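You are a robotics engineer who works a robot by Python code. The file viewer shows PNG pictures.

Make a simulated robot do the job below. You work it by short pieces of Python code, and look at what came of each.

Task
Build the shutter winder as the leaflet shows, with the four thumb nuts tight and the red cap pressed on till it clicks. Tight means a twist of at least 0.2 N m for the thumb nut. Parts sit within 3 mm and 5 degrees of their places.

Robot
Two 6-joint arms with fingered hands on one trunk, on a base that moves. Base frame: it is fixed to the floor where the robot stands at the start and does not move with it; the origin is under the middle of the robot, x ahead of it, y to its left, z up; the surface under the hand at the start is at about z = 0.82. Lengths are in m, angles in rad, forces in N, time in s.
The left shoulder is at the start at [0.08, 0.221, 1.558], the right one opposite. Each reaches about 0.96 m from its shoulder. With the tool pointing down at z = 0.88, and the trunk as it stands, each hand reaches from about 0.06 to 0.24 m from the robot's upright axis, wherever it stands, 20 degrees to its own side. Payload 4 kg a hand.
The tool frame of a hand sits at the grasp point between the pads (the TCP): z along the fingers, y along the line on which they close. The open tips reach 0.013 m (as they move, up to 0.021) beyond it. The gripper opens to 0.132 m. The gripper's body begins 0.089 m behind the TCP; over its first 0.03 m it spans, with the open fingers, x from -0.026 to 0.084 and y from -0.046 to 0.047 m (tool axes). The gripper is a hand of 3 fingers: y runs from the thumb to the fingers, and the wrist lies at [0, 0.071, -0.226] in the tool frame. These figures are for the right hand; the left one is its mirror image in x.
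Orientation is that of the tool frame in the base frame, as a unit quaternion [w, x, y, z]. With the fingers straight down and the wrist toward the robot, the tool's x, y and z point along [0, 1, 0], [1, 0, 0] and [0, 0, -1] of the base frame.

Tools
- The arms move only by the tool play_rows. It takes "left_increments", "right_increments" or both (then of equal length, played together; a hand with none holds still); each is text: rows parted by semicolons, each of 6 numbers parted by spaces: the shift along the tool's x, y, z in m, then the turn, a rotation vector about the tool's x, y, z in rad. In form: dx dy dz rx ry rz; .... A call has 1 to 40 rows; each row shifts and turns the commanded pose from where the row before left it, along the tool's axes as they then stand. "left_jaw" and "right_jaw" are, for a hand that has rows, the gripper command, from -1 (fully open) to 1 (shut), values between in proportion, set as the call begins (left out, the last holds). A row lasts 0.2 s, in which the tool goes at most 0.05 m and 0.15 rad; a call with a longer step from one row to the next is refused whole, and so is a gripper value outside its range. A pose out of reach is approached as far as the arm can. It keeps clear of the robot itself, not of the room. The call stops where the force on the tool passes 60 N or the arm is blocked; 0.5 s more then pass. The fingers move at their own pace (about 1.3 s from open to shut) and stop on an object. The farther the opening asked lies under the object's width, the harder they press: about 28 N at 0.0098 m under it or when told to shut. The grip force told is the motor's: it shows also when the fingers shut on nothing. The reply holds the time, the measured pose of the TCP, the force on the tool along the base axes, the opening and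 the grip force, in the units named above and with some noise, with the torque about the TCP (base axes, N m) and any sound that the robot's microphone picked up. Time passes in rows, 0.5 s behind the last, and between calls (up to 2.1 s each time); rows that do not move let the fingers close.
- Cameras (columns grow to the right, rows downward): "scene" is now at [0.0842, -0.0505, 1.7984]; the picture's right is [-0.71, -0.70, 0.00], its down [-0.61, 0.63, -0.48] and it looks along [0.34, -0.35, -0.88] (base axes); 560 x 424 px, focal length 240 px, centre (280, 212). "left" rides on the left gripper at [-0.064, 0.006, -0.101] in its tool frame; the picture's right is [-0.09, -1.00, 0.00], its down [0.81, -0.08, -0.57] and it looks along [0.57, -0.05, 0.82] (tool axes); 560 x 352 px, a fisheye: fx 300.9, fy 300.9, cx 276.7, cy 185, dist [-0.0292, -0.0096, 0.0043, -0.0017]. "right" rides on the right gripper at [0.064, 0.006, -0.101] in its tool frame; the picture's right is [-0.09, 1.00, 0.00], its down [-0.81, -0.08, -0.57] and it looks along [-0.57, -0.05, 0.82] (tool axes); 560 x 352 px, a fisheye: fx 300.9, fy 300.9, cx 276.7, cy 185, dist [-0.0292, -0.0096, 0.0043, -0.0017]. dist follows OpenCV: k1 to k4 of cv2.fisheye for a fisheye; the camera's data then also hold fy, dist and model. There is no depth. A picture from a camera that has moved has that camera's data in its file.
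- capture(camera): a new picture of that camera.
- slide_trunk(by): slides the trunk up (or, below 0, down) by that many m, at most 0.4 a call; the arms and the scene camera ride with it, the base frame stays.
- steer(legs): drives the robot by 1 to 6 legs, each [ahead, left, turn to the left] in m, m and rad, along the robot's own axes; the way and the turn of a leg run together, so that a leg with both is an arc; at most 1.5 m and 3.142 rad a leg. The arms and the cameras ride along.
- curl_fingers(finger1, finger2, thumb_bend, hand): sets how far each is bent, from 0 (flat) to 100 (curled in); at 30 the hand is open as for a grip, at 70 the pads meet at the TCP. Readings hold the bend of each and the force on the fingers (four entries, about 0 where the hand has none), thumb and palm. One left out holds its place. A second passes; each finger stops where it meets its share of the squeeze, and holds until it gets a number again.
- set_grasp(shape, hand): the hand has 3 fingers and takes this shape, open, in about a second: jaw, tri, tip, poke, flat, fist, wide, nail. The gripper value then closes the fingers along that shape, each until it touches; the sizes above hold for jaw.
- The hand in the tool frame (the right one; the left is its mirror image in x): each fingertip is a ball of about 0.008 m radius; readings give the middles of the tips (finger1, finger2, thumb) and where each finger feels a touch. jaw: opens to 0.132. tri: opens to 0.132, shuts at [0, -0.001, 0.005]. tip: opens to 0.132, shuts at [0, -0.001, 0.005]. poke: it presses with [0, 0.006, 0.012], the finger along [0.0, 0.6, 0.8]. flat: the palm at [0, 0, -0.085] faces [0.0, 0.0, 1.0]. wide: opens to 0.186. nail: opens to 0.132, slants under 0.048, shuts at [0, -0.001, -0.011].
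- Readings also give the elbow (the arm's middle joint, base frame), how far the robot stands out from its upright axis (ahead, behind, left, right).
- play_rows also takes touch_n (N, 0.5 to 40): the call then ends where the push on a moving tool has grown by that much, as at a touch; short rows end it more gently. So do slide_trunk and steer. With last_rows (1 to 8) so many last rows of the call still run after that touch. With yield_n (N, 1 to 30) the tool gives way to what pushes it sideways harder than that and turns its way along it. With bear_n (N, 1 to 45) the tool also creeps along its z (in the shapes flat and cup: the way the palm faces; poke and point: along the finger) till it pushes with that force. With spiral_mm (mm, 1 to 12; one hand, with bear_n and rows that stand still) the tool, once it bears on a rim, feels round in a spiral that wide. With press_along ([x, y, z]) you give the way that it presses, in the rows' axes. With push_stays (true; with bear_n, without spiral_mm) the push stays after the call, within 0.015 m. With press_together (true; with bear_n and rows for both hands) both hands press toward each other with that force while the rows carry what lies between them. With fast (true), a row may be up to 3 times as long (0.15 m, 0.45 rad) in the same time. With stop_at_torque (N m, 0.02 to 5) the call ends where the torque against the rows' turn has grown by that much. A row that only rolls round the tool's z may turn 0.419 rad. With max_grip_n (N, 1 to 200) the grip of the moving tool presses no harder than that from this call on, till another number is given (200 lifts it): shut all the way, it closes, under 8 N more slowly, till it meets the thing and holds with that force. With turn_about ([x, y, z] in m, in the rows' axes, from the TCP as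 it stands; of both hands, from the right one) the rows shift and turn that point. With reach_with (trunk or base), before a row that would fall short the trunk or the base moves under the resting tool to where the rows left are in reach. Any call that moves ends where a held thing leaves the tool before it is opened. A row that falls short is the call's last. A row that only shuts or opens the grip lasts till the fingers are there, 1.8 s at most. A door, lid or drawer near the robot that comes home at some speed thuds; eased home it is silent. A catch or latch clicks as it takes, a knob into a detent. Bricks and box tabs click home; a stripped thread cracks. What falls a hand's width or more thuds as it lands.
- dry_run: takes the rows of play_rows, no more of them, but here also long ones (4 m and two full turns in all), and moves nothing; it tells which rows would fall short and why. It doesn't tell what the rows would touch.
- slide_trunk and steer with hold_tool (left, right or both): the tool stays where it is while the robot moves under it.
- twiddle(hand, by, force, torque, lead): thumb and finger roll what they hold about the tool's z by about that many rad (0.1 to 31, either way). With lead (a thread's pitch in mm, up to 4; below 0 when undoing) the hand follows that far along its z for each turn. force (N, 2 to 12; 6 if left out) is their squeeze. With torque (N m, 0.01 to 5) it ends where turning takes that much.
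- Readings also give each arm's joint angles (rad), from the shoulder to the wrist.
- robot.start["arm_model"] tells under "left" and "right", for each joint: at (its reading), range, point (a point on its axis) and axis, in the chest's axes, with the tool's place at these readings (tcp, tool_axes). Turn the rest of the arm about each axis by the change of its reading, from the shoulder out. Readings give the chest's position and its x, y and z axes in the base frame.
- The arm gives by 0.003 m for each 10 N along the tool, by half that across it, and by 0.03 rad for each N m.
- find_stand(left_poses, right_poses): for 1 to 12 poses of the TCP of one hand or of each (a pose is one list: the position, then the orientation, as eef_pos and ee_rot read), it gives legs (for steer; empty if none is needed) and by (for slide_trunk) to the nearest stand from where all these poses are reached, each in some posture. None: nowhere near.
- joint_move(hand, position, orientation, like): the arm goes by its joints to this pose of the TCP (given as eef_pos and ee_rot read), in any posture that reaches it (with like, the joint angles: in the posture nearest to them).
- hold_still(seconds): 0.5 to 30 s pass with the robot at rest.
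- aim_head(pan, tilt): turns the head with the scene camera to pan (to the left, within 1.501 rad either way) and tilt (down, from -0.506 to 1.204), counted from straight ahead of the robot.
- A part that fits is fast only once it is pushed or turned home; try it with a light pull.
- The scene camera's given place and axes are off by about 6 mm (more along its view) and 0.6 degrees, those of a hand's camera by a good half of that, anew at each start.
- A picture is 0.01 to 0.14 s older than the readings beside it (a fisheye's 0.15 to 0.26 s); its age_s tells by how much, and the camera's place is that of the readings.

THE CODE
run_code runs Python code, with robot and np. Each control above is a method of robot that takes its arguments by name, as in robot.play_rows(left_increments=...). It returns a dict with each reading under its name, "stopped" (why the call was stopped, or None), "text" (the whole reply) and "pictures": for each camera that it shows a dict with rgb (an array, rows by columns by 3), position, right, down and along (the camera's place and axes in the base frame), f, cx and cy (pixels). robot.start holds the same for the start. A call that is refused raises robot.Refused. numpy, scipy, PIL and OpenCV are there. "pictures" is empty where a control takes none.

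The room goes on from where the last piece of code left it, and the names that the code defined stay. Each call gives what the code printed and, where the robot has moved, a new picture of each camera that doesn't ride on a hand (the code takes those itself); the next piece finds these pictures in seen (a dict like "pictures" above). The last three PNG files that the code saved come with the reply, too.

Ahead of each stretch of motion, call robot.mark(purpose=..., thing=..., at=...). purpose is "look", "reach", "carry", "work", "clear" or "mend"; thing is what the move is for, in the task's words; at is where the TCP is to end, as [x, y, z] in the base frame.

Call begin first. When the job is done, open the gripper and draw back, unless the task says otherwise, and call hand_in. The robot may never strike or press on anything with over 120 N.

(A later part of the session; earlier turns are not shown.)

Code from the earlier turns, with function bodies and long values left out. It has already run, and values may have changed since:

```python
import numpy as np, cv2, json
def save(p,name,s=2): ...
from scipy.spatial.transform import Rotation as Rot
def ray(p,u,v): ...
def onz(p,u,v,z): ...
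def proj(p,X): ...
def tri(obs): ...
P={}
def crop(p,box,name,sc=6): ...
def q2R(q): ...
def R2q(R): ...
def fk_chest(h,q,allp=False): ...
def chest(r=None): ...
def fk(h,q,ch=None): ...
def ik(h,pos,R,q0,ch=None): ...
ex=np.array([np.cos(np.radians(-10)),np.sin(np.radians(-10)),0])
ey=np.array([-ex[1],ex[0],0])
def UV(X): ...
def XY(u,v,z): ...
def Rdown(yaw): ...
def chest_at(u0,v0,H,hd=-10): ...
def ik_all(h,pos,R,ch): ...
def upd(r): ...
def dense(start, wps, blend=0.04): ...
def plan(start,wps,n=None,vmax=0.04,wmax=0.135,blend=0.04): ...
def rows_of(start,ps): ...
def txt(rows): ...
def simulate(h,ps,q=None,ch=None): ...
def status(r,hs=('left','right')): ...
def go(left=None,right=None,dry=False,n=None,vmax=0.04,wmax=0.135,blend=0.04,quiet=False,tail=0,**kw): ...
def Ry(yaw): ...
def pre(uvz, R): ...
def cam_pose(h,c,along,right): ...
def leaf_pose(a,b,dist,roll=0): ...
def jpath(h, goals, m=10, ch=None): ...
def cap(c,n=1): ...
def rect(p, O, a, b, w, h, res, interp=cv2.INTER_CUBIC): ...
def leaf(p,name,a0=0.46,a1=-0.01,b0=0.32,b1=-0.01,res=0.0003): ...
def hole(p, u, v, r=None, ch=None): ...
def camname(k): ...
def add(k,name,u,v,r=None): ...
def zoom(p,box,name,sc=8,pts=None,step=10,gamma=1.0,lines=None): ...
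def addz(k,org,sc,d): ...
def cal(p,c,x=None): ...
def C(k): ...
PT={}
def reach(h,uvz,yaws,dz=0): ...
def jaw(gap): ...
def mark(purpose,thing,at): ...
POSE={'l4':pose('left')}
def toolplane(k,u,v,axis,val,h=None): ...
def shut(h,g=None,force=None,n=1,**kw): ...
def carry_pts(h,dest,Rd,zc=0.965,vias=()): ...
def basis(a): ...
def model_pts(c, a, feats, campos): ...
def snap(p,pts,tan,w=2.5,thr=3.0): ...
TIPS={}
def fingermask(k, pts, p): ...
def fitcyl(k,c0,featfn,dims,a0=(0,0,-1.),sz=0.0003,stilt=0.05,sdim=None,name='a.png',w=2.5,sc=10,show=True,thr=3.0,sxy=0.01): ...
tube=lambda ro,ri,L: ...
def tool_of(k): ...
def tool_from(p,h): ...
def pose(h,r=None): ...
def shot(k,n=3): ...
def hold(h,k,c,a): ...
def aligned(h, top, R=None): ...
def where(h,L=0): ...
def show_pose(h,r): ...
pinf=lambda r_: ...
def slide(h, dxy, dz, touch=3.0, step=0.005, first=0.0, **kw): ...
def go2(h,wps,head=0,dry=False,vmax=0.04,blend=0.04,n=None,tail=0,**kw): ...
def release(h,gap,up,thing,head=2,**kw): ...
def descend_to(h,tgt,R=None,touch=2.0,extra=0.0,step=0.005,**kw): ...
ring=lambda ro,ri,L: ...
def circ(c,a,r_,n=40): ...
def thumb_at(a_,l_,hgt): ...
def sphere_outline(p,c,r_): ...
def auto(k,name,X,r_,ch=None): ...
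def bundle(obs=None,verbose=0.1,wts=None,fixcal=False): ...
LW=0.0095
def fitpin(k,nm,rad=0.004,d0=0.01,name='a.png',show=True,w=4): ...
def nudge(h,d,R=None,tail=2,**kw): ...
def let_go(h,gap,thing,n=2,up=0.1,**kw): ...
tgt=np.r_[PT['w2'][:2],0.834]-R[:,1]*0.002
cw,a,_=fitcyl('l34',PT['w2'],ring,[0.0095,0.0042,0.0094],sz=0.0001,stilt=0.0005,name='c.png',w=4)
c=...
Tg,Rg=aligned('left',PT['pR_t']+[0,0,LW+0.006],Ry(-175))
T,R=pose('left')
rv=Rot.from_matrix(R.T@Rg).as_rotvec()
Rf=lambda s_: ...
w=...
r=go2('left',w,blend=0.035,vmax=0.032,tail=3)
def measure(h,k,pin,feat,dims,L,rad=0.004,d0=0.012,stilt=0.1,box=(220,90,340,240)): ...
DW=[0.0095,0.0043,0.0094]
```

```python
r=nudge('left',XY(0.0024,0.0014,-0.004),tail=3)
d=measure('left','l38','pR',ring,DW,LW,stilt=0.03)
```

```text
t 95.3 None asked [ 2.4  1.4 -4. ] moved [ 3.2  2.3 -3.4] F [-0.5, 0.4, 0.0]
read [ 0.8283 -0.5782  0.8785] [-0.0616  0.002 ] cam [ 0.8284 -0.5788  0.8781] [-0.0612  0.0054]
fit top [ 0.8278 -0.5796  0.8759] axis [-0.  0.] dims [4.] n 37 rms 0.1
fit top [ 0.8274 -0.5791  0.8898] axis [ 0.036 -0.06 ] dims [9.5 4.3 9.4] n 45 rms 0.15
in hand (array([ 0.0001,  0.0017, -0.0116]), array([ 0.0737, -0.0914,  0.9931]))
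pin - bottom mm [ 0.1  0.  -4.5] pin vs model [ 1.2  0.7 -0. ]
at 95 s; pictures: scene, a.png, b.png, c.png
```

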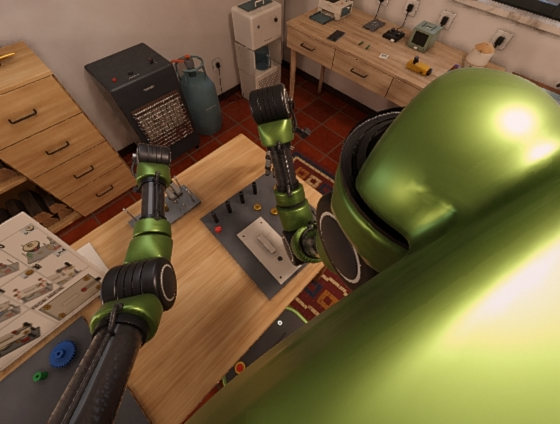

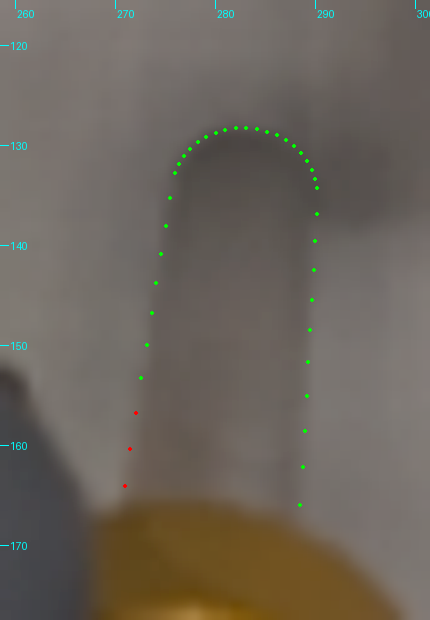

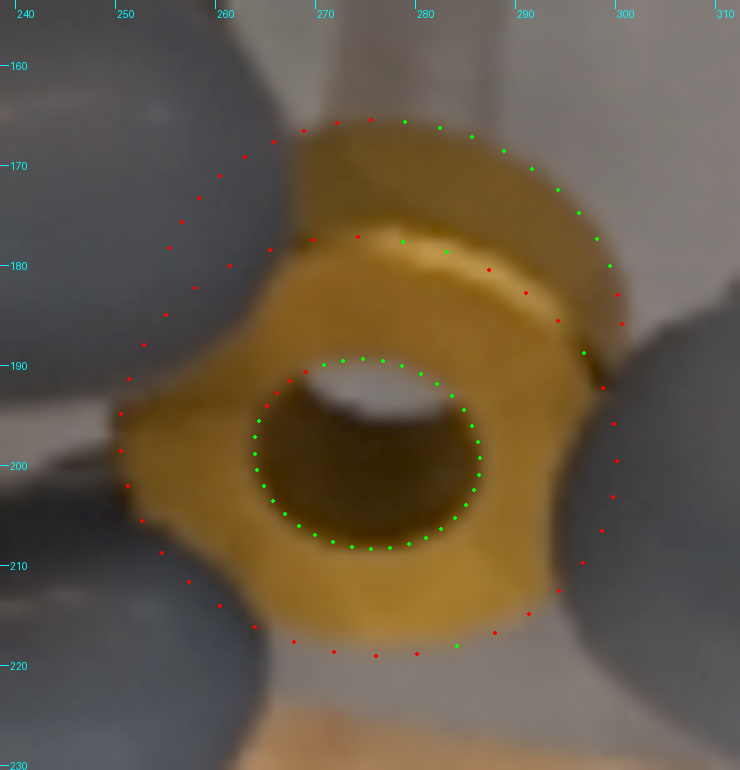

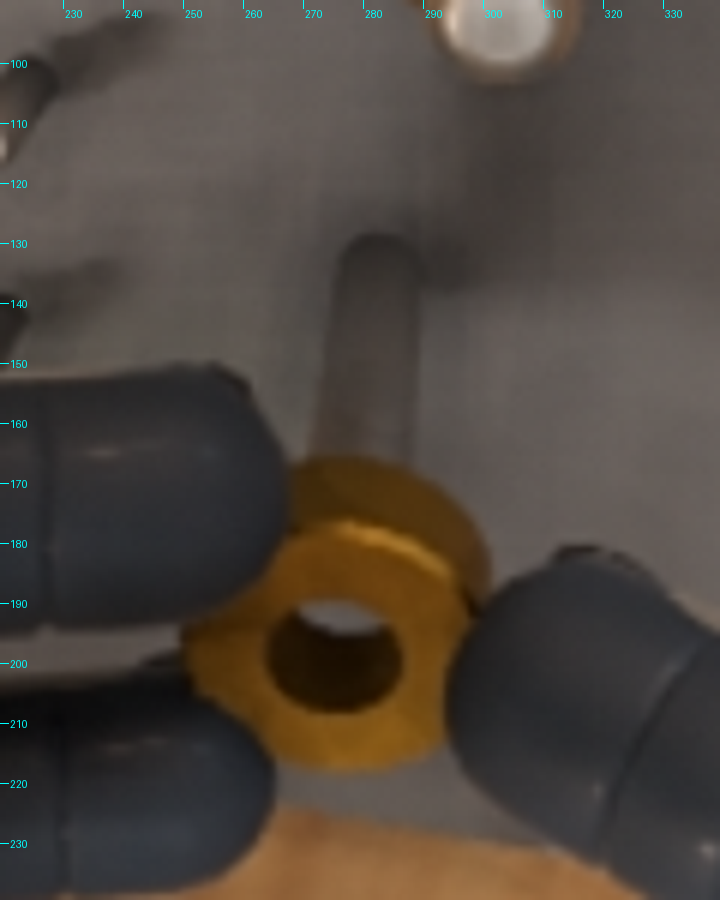

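```python
r=slide('left',None,0.043,touch=4.5); print(r['left_finger forces'])
print('bottom',UV(where('left',LW)[0]))
shot('l39'); zoom(P['l39'],(170,100,360,300),'a.png',5)
```

```text
t 97.9 stopped stopped in row 9 (left hand): the force on the tool changed by as much as was asked; the commanded pose now lies on the row's line, as far along as the tool got
left uvz [ 0.829  -0.5812  0.8376] yaw 185.0 tilt [-0.062  0.002] F [-0.7, 1.1, -0.1] T [0.03, 0.04, 0.02] gap 0.0118 gf 7.0
moved [ -0.8169  -2.1796 -40.2924]
[4.7, 4.0, 0.0, 0.0, 3.8, 0.0]
bottom [ 0.8269 -0.5818  0.8401]
at 98 s; pictures: scene, a.png
```

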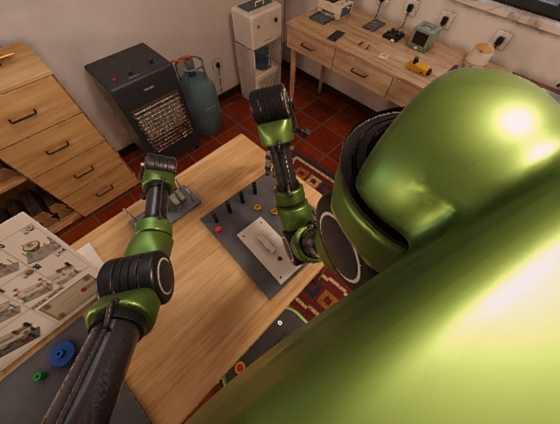

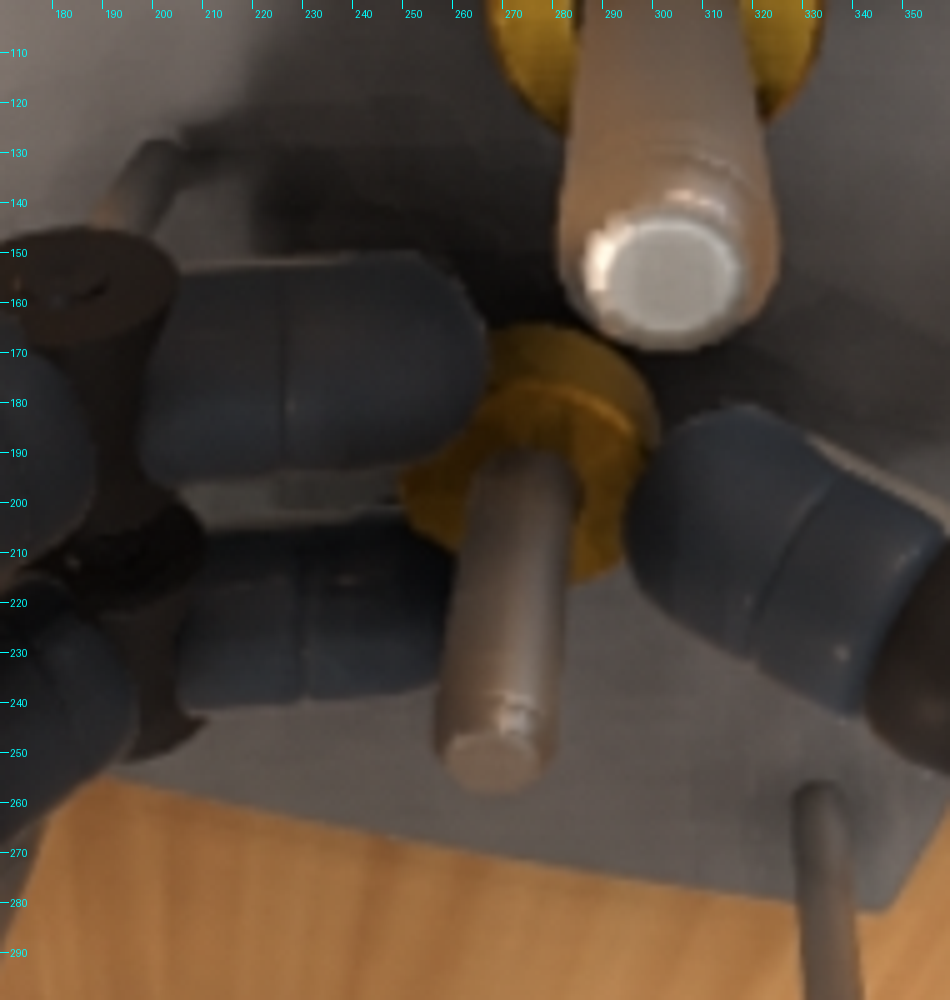

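```python
let_go('left',0.021,'short brass washer',n=3)
shot('l40'); zoom(P['l40'],(170,100,360,300),'a.png',5)
for k in ('l4','l7','l36','l34'): POSE[k]=tool_of(k)
for k,L_ in dict(l4=[('j3',(335,296),-0.021),('j2',(215,404),-0.0225),('tj3',(752,412),0),('tj2',(890,510),-0.011),('tprox',(850,700),-0.006),('fprox',(245,700),-0.018)],
                 l7=[('j3',(418,293),-0.021),('j2',(283,397),-0.0225),('tj3',(687,412),0),('tj2',(843,490),-0.011),('tprox',(825,700),-0.006),('fprox',(265,700),-0.018)],
                 l36=[('j3',(365,313),-0.021),('j2',(195,407),-0.0225),('tj3',(728,463),0),('tj2',(915,515),-0.011)],
                 l34=[('j3',(314,315),-0.021),('j2',(156,416),-0.0225),('tj3',(771,465),0),('tj2',(945,528),-0.011)]).items():
    print(k,TIPS[k],[(nme,np.round(toolplane(k,u/2-.5,v/2-.5,0,x)[1:],4).tolist()) for nme,(u,v),x in L_])
```

```text
released 99.3 0.0212 [0.0, 0.0, 0.0, 0.0, 0.1, 0.0]
l4 [[-0.0117, 0.028, 0.0053], [0.0118, 0.028, 0.005], [0.0, -0.0284, 0.004]] [('j3', [0.0408, -0.0147]), ('j2', [0.0479, -0.0474]), ('tj3', [-0.0388, -0.0114]), ('tj2', [-0.0503, -0.0483]), ('tprox', [-0.0356, -0.0768]), ('fprox', [0.0312, -0.0839])]
l7 [[-0.0121, 0.0111, 0.0053], [0.0118, 0.0081, 0.0048], [0.0007, -0.0135, 0.0037]] [('j3', [0.0265, -0.012]), ('j2', [0.0386, -0.0446]), ('tj3', [-0.0247, -0.0127]), ('tj2', [-0.0428, -0.0438]), ('tprox', [-0.0319, -0.0762]), ('fprox', [0.0292, -0.0833])]
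l36 [[-0.0117, 0.0136, -0.0115], [0.0121, 0.0128, -0.0105], [0.0002, -0.0137, -0.0131]] [('j3', [0.0339, -0.0198]), ('j2', [0.0507, -0.0485]), ('tj3', [-0.0301, -0.0267]), ('tj2', [-0.055, -0.0495])]
l34 [[-0.012, 0.0234, -0.0112], [0.0119, 0.0228, -0.0098], [0.0001, -0.0255, -0.0119]] [('j3', [0.0424, -0.0214]), ('j2', [0.056, -0.0513]), ('tj3', [-0.0386, -0.0268]), ('tj2', [-0.0601, -0.0527])]
at 99 s; pictures: scene, a.png
```

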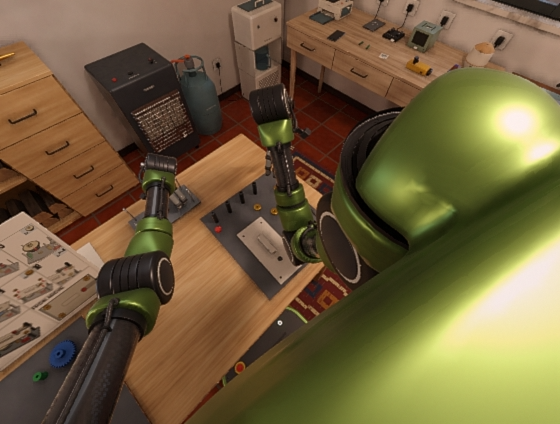

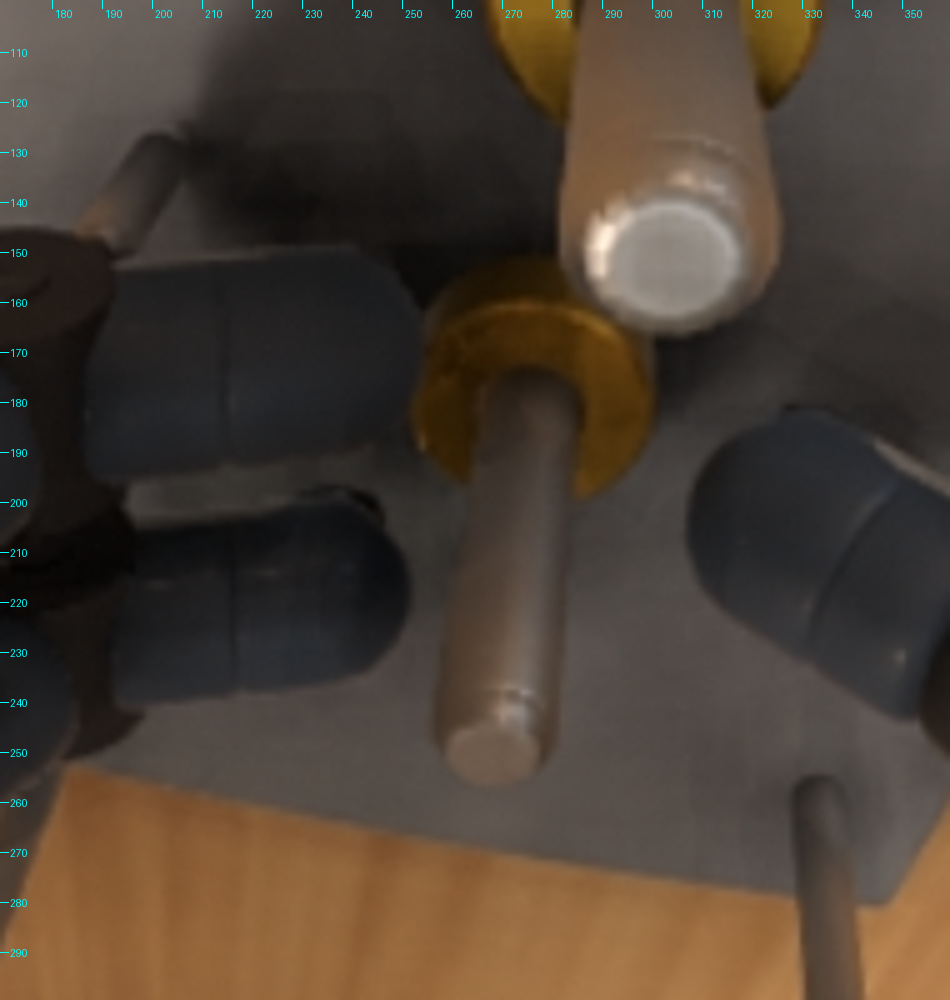

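```python
def hand_balls(yf,yt,shape='tip',side='left'):
    # spheres (x,y,z,r) in the tool frame; yf, yt = |y| of finger and thumb tips
    if shape=='tip':
        s_=(yf-0.0111)/0.0169; f=[(yf,0.005),(0.0265+s_*0.0143,-0.012-s_*0.0027),(0.0386+s_*0.0093,-0.0446-s_*0.0028),(0.026,-0.097)]
        s_=(yt-0.0135)/0.0149; t=[(-yt,0.004),(-0.0247-s_*0.0141,-0.0127-s_*0.001),(-0.0428-s_*0.0075,-0.0438-s_*0.0045),(-0.028,-0.097)]
    else:
        s_=(yf-0.0136)/0.0098; f=[(yf,-0.011),(0.0339+s_*0.0085,-0.0198-s_*0.0016),(0.0507+s_*0.0053,-0.0485-s_*0.0028),(0.026,-0.097)]
        s_=(yt-0.0137)/0.0118; t=[(-yt,-0.012),(-0.0301-s_*0.0085,-0.0267),(-0.055-s_*0.005,-0.0495-s_*0.003),(-0.028,-0.097)]
    rad=[0.008,0.0095,0.0115,0.012]; B=[]
    for x,ch in ((-0.012,f),(0.012,f),(0,t)):
        for i in range(3):
            for s_ in np.linspace(0,1,9): B.append((x,ch[i][0]+(ch[i+1][0]-ch[i][0])*s_,ch[i][1]+(ch[i+1][1]-ch[i][1])*s_,rad[i]+(rad[i+1]-rad[i])*s_))
    sg=-1 if side=='left' else 1
    for x in (-0.016,0,0.016):
        for y in (-0.035,-0.012,0.012,0.035): B.append((x,y,-0.101,0.012))
    for x in (0.035,0.05,0.064,0.072):
        for y in (-0.004,0.016): B.append((sg*x,y,-0.101,0.012))
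    return np.array(B)
def clearance(T,R,B,obst):
    X=T+B[:,:3]@R.T; out={}
    for nme,(c,r_,z0,z1) in obst.items():
        dr=np.linalg.norm(X[:,:2]-c[:2],axis=1)-r_; dz=np.maximum(X[:,2]-z1,z0-X[:,2])
        d=np.where((dr>0)&(dz>0),np.hypot(dr,dz),np.maximum(dr,dz))-B[:,3]; out[nme]=d.min()
    k=min(out,key=out.get); return out[k],k
ZP=0.831
OB={n_:(PT[n_+'_b'],r_,ZP,PT[n_+'_t'][2]) for n_,r_ in dict(sNL=.003,sFL=.003,sNR=.003,sFR=.003,pL=.004,pM=.004,pR=.004).items()}
OB.update(wL=(PT['pL_b'],.01,ZP,ZP+.01),wR=(PT['pR_b'],.01,ZP,ZP+.01),bush=(PT['pM_b'],.009,ZP,ZP+.034))
def tilt(R,deg): return R@Rot.from_rotvec([np.radians(deg),0,0]).as_matrix()   # + leans the wrist toward the two fingers
print((tilt(Ry(-180),20)[:,2])@ex)
for pin,other in (('gN',None),('gF','gN'),('gF',None),('gN','gF')):
    ob=dict(OB)
    if other: ob['roller']=(PT[other+'_b'],.01,ZP,ZP+.024)
    for hb in (0.019,0.026,0.033):
        o=[]
        for yaw in (-90,-100,-110,-120,-130,-140,-150,-165,-180):
            R=Ry(yaw); T=np.r_[PT[pin+'_b'][:2],ZP+hb+0.0045]-R[:,1]*0.002
            c,k=clearance(T,R,hand_balls(0.0165,0.0175),ob); o.append('%d:%.0f%s'%(yaw,c*1000,k))
        print(pin,other,hb,' '.join(o))
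qc=(PT['qL_b']+PT['qR_b'])/2; qd=PT['qR_b']-PT['qL_b']; print(np.degrees(np.arctan2(qd@ey,qd@ex)),np.linalg.norm(qd))
for tl_ in (0,10,20,30):
  for hb in (0.014,0.022):
    o=[]
    for off in (0,0.004,0.007,0.010):
        R=tilt(Ry(-181),tl_); T=np.r_[qc[:2],ZP+hb]+ey*off-R[:,2]*0.0045
        c,k=clearance(T,R,hand_balls(0.018,0.018),OB); o.append('%.0f:%.0f%s'%(off*1000,c*1000,k))
    print('pawl',tl_,hb,o)
```

```text
0.3420201433256686
gN None 0.019 -90:-1pL -100:-1pL -110:1sNL -120:-2sNL -130:-6sNL -140:-11sNL -150:-9sNL -165:-2sNL -180:-7sNL
gN None 0.026 -90:2pL -100:1pL -110:1sNL -120:-2sNL -130:-6sNL -140:-11sNL -150:-9sNL -165:-2sNL -180:-7sNL
gN None 0.033 -90:4pL -100:4pL -110:1sNL -120:-2sNL -130:-6sNL -140:-11sNL -150:-9sNL -165:-2sNL -180:-7sNL
gF gN 0.019 -90:-0pL -100:-3roller -110:-6roller -120:-9roller -130:-12roller -140:-13roller -150:-11roller -165:-9roller -180:-6roller
gF gN 0.026 -90:0roller -100:-3roller -110:-6roller -120:-7roller -130:-7roller -140:-7roller -150:-7roller -165:-6roller -180:-5sFL
gF gN 0.033 -90:4roller -100:2roller -110:1roller -120:0roller -130:0roller -140:0roller -150:-2sNL -165:-0sNL -180:-5sFL
gF None 0.019 -90:-0pL -100:3pL -110:2pL -120:-0pL -130:1pL -140:2sNL -150:-3sNL -165:-1sNL -180:-5sFL
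gF None 0.026 -90:3pL -100:6pL -110:5pL -120:2pL -130:3pL -140:2sNL -150:-3sNL -165:-1sNL -180:-5sFL
gF None 0.033 -90:5pL -100:8pL -110:7pL -120:5pL -130:5pL -140:3sNL -150:-2sNL -165:-0sNL -180:-5sFL
gN gF 0.019 -90:-1pL -100:-1pL -110:1sNL -120:-2sNL -130:-6sNL -140:-11sNL -150:-9sNL -165:-11roller -180:-13roller
gN gF 0.026 -90:1roller -100:1pL -110:1sNL -120:-2sNL -130:-6sNL -140:-11sNL -150:-9sNL -165:-6roller -180:-7sNL
gN gF 0.033 -90:4pL -100:4pL -110:1sNL -120:-2sNL -130:-6sNL -140:-11sNL -150:-9sNL -165:-2sNL -180:-7sNL
-91.03721197695253 0.02326760737536686
pawl 0 0.014 ['0:-13pR', '4:-10pR', '7:-7pR', '10:-4pR']
pawl 0 0.022 ['0:-11pR', '4:-9pR', '7:-6pR', '10:-4pR']
pawl 10 0.014 ['0:-8pR', '4:-7pR', '7:-5pR', '10:-3pR']
pawl 10 0.022 ['0:-5pR', '4:-4pR', '7:-3pR', '10:-1pR']
pawl 20 0.014 ['0:-2pR', '4:-1pR', '7:0pR', '10:2pR']
pawl 20 0.022 ['0:-0pR', '4:0pR', '7:1pR', '10:3pR']
pawl 30 0.014 ['0:4pR', '4:4pR', '7:5pR', '10:7pR']
pawl 30 0.022 ['0:5pR', '4:5pR', '7:6pR', '10:7pR']
at 99 s; pictures: none, as the robot has not moved
```

```python
for dz in (0,-0.03):
  for n_,zz in [('gF_b',0.86),('gF_b',0.95),('gN_b',0.865),('gN_b',0.95)]:
    uv=UV(PT[n_]); print(dz,n_,zz,reach('left',(uv[0],uv[1],zz),(-95,-100,-105,-110),dz))
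print(reach('left',(0.388,-0.028,0.845),(-80,-86,-95)),reach('left',(0.793,-0.575,0.85),(-155,-160)))
for psi in (15,22,28):
  for hb in (0.014,0.022):
    o=[]
    for st in (0.008,0.011,0.014):
        R=Ry(-181+psi); th_=np.r_[qc[:2],ZP+hb]+ey*st+ex*0.0135; T=th_+R[:,1]*0.0145-R[:,2]*0.004
        c,k=clearance(T,R,hand_balls(0.02,0.0185),OB); o.append('%.0f:%.0f%s'%(st*1000,c*1000,k))
    print('pawl',psi,hb,o)
```

```text
0 gF_b 0.86 -95:0.30(el0.33 j7 -1.2) -100:0.37(el0.49 j7 -1.3) -105:0.39(el0.58 j7 -1.4) -110:0.41(el0.66 j7 -1.5)
0 gF_b 0.95 -95:0.10(el0.78 j7 -1.4) -100:0.13(el0.84 j7 -1.5) -105:0.17(el0.89 j7 -1.6) -110:0.21(el0.94 j7 -1.7)
0 gN_b 0.865 -95:0.21(el0.72 j7 -1.3) -100:0.25(el0.78 j7 -1.4) -105:0.28(el0.83 j7 -1.5) -110:0.32(el0.88 j7 -1.5)
0 gN_b 0.95 -95:0.03(el0.96 j7 -1.5) -100:0.07(el1.00 j7 -1.5) -105:0.11(el1.04 j7 -1.6) -110:0.15(el1.08 j7 -1.7)
-0.03 gF_b 0.86 -95:0.25(el0.57 j7 -1.3) -100:0.27(el0.65 j7 -1.4) -105:0.30(el0.72 j7 -1.5) -110:0.34(el0.78 j7 -1.5)
-0.03 gF_b 0.95 -95:0.04(el0.85 j7 -1.5) -100:0.08(el0.90 j7 -1.5) -105:0.12(el0.94 j7 -1.6) -110:0.16(el0.99 j7 -1.7)
-0.03 gN_b 0.865 -95:0.14(el0.82 j7 -1.4) -100:0.18(el0.87 j7 -1.4) -105:0.21(el0.92 j7 -1.5) -110:0.25(el0.96 j7 -1.6)
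-0.03 gN_b 0.95 -95: --  -100:0.01(el1.05 j7 -1.6) -105:0.05(el1.09 j7 -1.7) -110:0.10(el1.13 j7 -1.7)
-80:0.23(el2.34 j7 -2.1) -86:0.21(el2.35 j7 -2.2) -95:0.20(el2.37 j7 -2.4) -155:0.73(el0.82 j7 -2.0) -160:0.76(el0.86 j7 -2.1)
pawl 15 0.014 ['8:-1pR', '11:2pR', '14:5wR']
pawl 15 0.022 ['8:-1pR', '11:2pR', '14:5pR']
pawl 22 0.014 ['8:1pR', '11:4wR', '14:4pM']
pawl 22 0.022 ['8:1pR', '11:4pR', '14:5pM']
pawl 28 0.014 ['8:2wR', '11:4pM', '14:1pM']
pawl 28 0.022 ['8:3pR', '11:5pM', '14:2pM']
at 99 s; pictures: none, as the robot has not moved
```

```python
T,R=pose('left')
r=go2('left',[(T+[0,0,0.045],R),(XY(0.80,-0.55,0.945),Ry(-165))],blend=0.02)
g1=PT['green1']; R=Ry(-112); tgt=np.r_[g1[:2],0.826+0.017+0.0045]-R[:,1]*0.002
mark('reach','green roller',tgt)
r=upd(robot.set_grasp(shape='tip',hand='left'))
shot('l41'); save(P['l41'],'a.png')
w=[(XY(0.68,-0.30,0.945),Ry(-138)),(np.r_[tgt[:2],0.93],R),(tgt,R)]
r=go2('left',w,blend=0.04,tail=3,left_jaw=jaw(0.034)); show_pose('left',r)
shot('l42'); save(P['l42'],'b.png')
roll=lambda ro,ri,L:[('full',0,ro),('full',0,ri),('near',L,ro)]
cg,a,dG=fitcyl('l42',g1,roll,[0.0098,0.0033,0.023],sz=0.0001,stilt=0.0005,sdim=[0.001,0.001,0.003],name='c.png',w=4); T,R=POSE['l42']; print(R.T@(cg-T))
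```

```text
t 100.7 stopped None
left uvz [ 0.8019 -0.5493  0.9459] yaw -165.2 tilt [ 0.003 -0.002] F [-0.8, 0.4, 0.4] T [0.0, -0.02, -0.03] gap 0.0213 gf 0.1
  err mm [0.9 1.  0.9] maxerr 0.0000 minmargin 0.58(end 0.58) elbow zmin 1.094 qend [-0.59  0.72  0.    1.18 -0.52 -1.43 -2.34]
t 106.0 stopped None
left uvz [ 0.6289 -0.0316  0.8469] yaw -111.8 tilt [-0.002  0.004] F [0.9, 0.5, -0.4] T [-0.03, 0.02, -0.01] gap 0.035 gf 0.1
  err mm [-1.6 -1.3 -2.2] maxerr 0.0000 minmargin 0.24(end 0.54) elbow zmin 0.978 qend [ 0.33  0.08  0.    1.88 -0.52 -1.47 -2.36]
read [ 0.6289 -0.0316  0.8469] [-0.0016  0.0042] cam [ 0.6288 -0.0328  0.8453] [-0.0012  0.0035]
fit top [ 0.6298 -0.0338  0.8486] axis [0. 0.] dims [ 9.53  3.07 21.84] n 91 rms 0.15
[ 0.0013  0.0006 -0.0033]
at 106 s; pictures: scene, a.png, b.png, c.png
```

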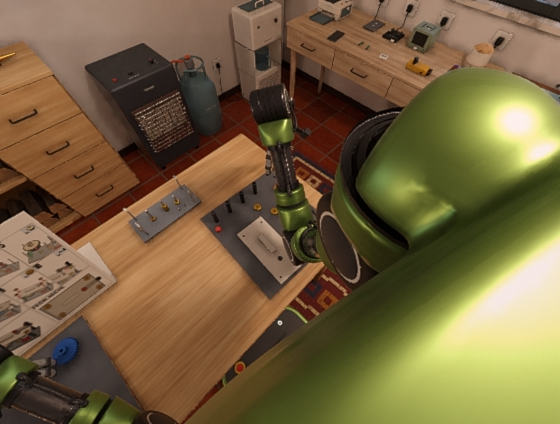

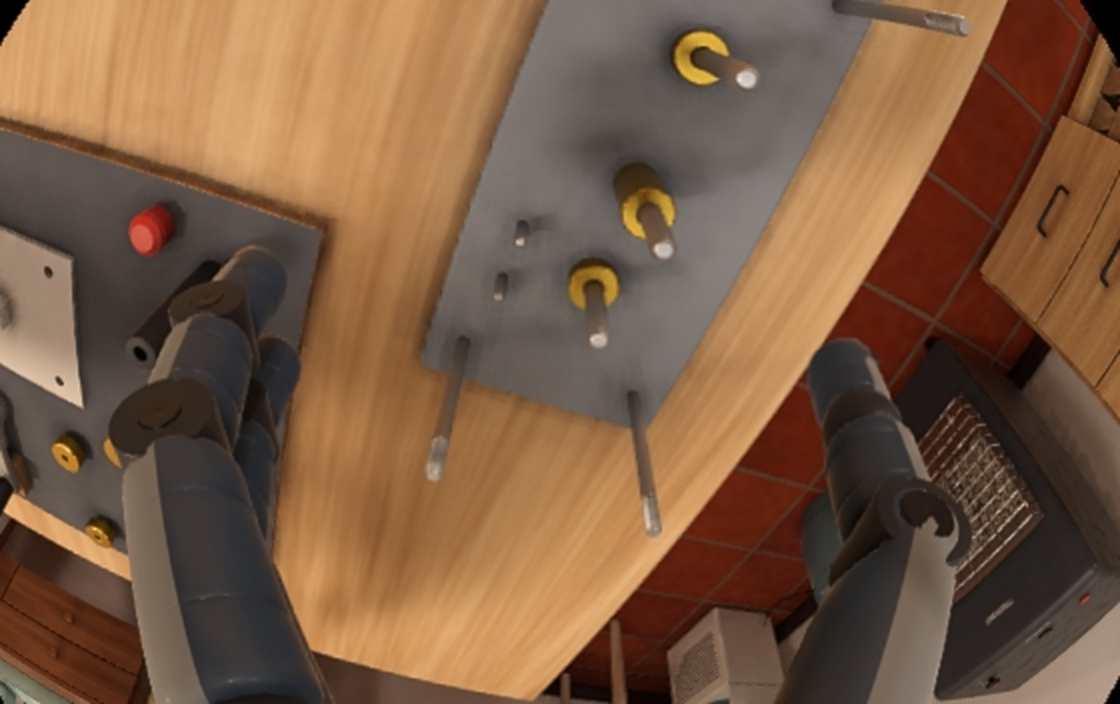

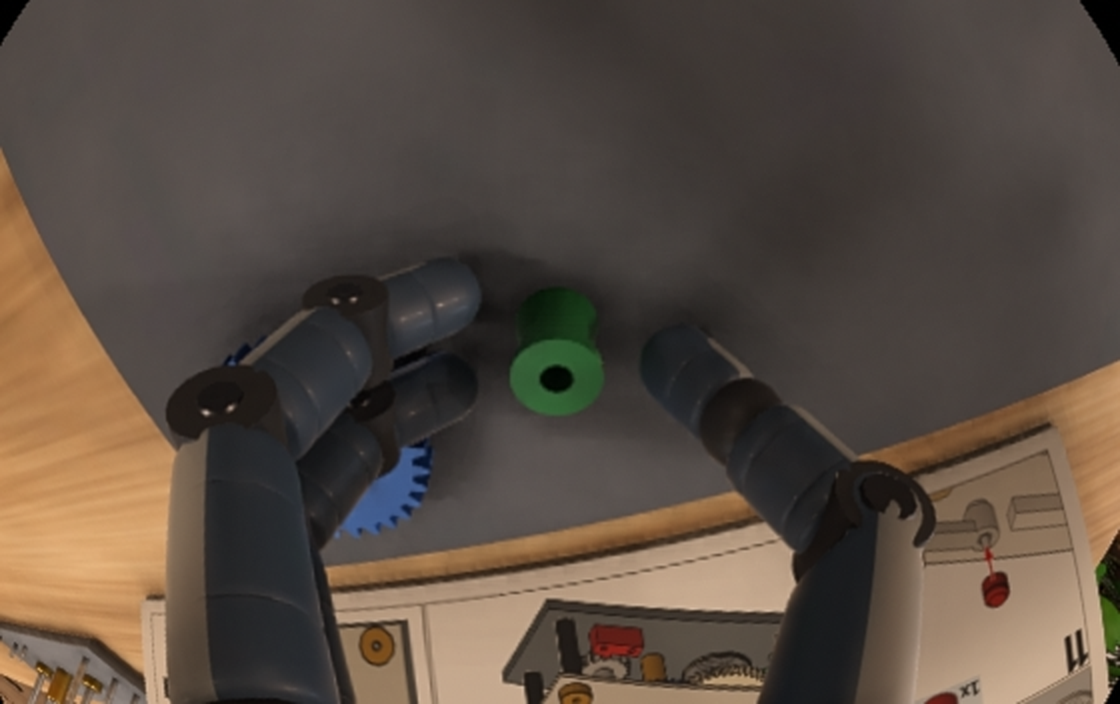

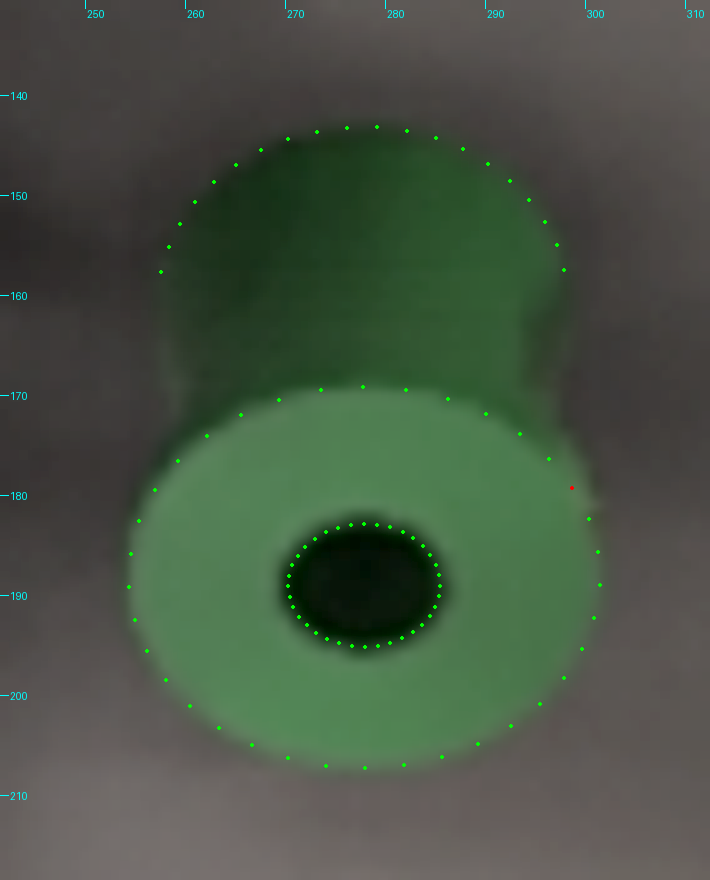

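```python
def close_on(h,dx,dy,gap,force,n=5,dz=0,**kw):
    r=upd(robot.play_rows(**{h+'_increments':txt([np.array([dx,dy,dz,0,0,0])]+[np.zeros(6)]*n),h+'_jaw':jaw(gap)},max_grip_n=force,**kw)); status(r,(h,)); print(r[h+'_fingertips'],r.get(h+'_touch'),r[h+'_finger forces']); return r
r=close_on('left',0.0016,-0.001,0.006,7.5)
shot('l43'); DG=[0.0095,0.0032,0.022]; T,R=POSE['l43']
u,v=hole(P['l43'],276,186,12); c,a,_=fitcyl('l43',onz(C('l43'),u,v,0.8486),roll,DG,sz=0.0005,stilt=0.1,w=3,name='a.png'); hold('left','l43',c,a)
zoom(P['l41'],(200,0,500,280),'b.png',5,pts=[(*proj(C('l41'),PT[n_])[0],n_) for n_ in PT if n_[-2:] in('_b','_t') or n_[0]=='c'])
```

```text
t 107.5 stopped None
left uvz [ 0.6301 -0.033   0.8475] yaw -111.8 tilt [-0.002  0.004] F [0.8, 1.0, -0.2] T [-0.03, 0.01, 0.02] gap 0.0102 gf 7.3
[[-0.0125, 0.013, 0.0053], [0.0123, 0.0098, 0.004], [-0.0002, -0.0115, 0.0029]] [[-0.0081, 0.0094, 0.0054], [0.0087, 0.007, 0.0042], [0.0018, -0.0063, 0.0037]] [4.5, 1.5, 0.0, 0.0, 5.4, 0.0]
fit top [ 0.6283 -0.0368  0.8488] axis [0.046 0.052] dims [ 9.5  3.2 22. ] n 68 rms 0.18
in hand (array([ 0.0001,  0.0039, -0.0036]), array([ 0.0245, -0.0635,  0.9977]))
at 108 s; pictures: scene, a.png, b.png
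```

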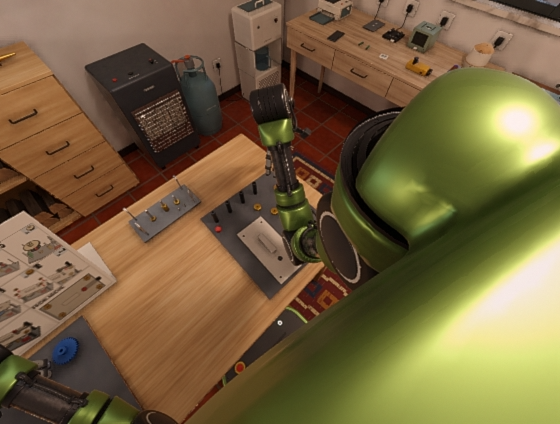

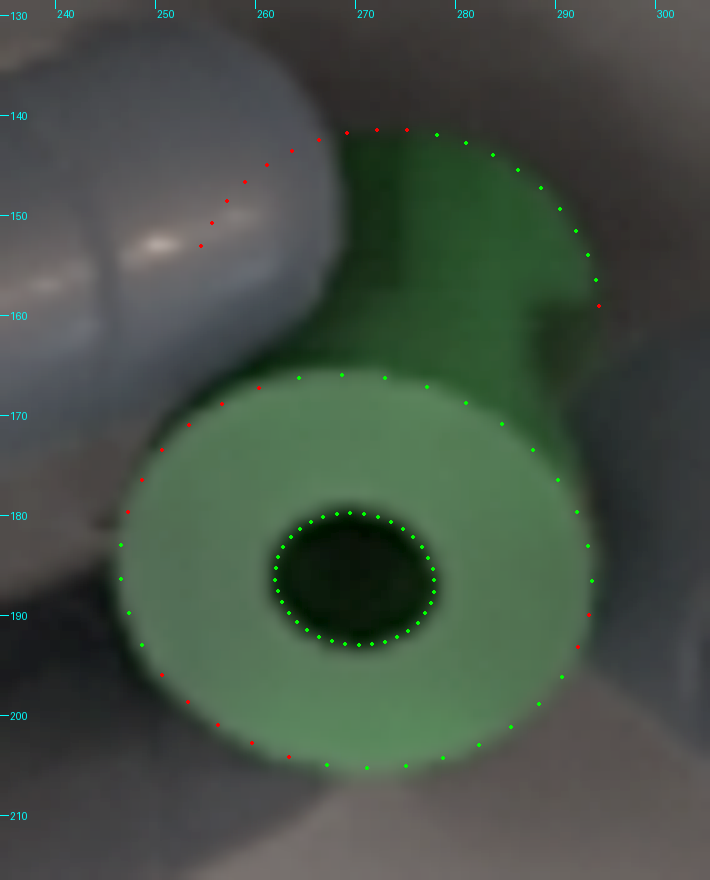

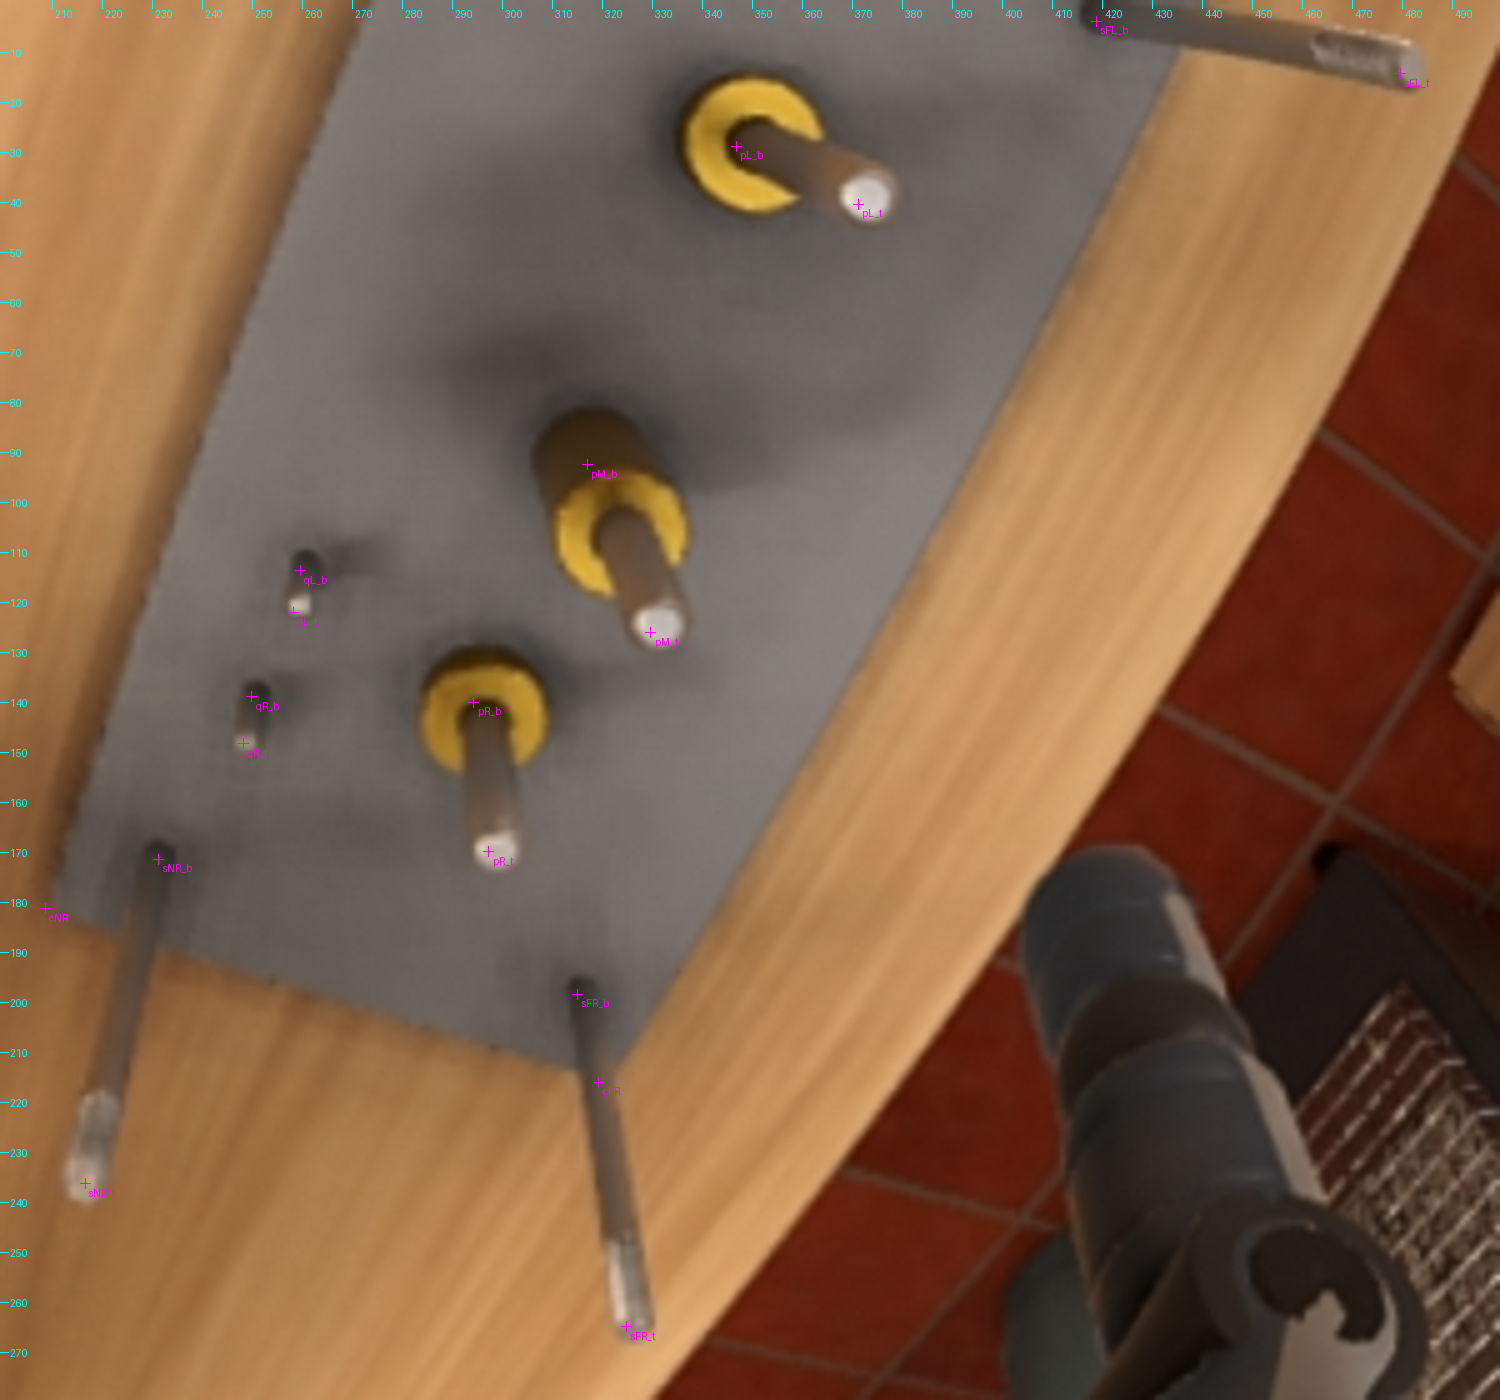

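```python
addz('l41',(200,0),5,dict(pL_t=(866,197),pM_t=(658,623),pR_t=(496,851),qL_t=(299,605),qL_b=(307,564),qR_t=(246,743),qR_b=(256,695),sNR_b=(160,854),sNR_t=(84,1188),sFR_b=(582,990),sFR_t=(633,1329),sFL_t=(1410,70),cNR=(50,912),cFR=(606,1078)))
LG=0.022
mark('carry','green roller',PT['gF_b']+[0,0,0.025])
Tg,Rg=aligned('left',np.r_[PT['gF_t'][:2],0.931],Ry(-101))
T,R=pose('left')
w=[(T+[0,0,0.06],R),(XY(0.69,-0.29,0.925),R),(XY(0.78,-0.39,0.945),Rg),(Tg+XY(-0.01,0.003,0.012),Rg),(Tg,Rg)]
r=go2('left',w,blend=0.035,vmax=0.035,tail=3); show_pose('left',r); print(r['left_finger forces'],r.get('left_touch'))
shot('l44'); zoom(P['l44'],(150,0,400,230),'a.png',5,pts=[(*proj(C('l44'),PT[n_])[0],n_) for n_ in PT if n_[-2:] in('_b','_t') or n_[0]=='c'])
```

```text
20 maxerr 0.0022 minmargin 0.00(end 0.19) elbow zmin 0.978 qend [-0.4   0.91  0.    0.79 -0.65 -1.82 -1.49]
every row is in reach
left fingertips at the last pose, as now bent (base frame): [[0.741, -0.574, 0.925], [0.764, -0.58, 0.926], [0.761, -0.555, 0.925]]
read [ 0.6296 -0.0331  0.8452] [0.0002 0.0017] cam [ 0.6296 -0.0331  0.8452] [0.0002 0.0017]
Traceback (most recent call last):
  File "code68", line 8, in <module>
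    r=go2('left',w,blend=0.035,vmax=0.035,tail=3); show_pose('left',r); print(r['left_finger forces'],r.get('left_touch'))
                                                                              ~^^^^^^^^^^^^^^^^^^^^^^
TypeError: 'NoneType' object is not subscriptable
at 108 s; pictures: scene
```

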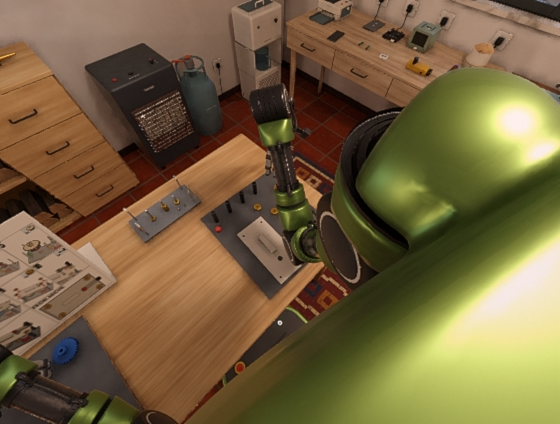

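```python
w=[(T+[0,0,0.06],R),(XY(0.69,-0.29,0.92),Ry(-120)),(XY(0.785,-0.39,0.942),Ry(-110)),(Tg+XY(-0.012,0.003,0.012),Rg),(Tg,Rg)]
r=go2('left',w,blend=0.035,vmax=0.035,tail=3); show_pose('left',r); print(r['left_finger forces'],r.get('left_touch'))
shot('l44'); zoom(P['l44'],(150,0,400,230),'a.png',5,pts=[(*proj(C('l44'),PT[n_])[0],n_) for n_ in PT if n_[-2:] in('_b','_t') or n_[0]=='c'])
```

```text
t 111.6 stopped None
left uvz [ 0.8409 -0.4262  0.9282] yaw -101.0 tilt [-0.037 -0.058] F [-0.3, 0.2, -1.3] T [0.02, 0.0, -0.02] gap 0.0104 gf 7.2
  err mm [-1.6 -1.3 -0.4] maxerr 0.0000 minmargin 0.09(end 0.19) elbow zmin 0.978 qend [-0.4   0.91  0.    0.79 -0.65 -1.82 -1.49]
read [ 0.8409 -0.4262  0.9282] [-0.0365 -0.0576] cam [ 0.841  -0.4278  0.9267] [-0.0374 -0.0602]
[4.2, 1.7, 0.0, 0.1, 4.9, 0.1] [[-0.008, 0.0095, 0.0045], [0.0071, 0.0076, 0.0045], [0.001, -0.0066, 0.0042]]
at 112 s; pictures: scene, a.png
```

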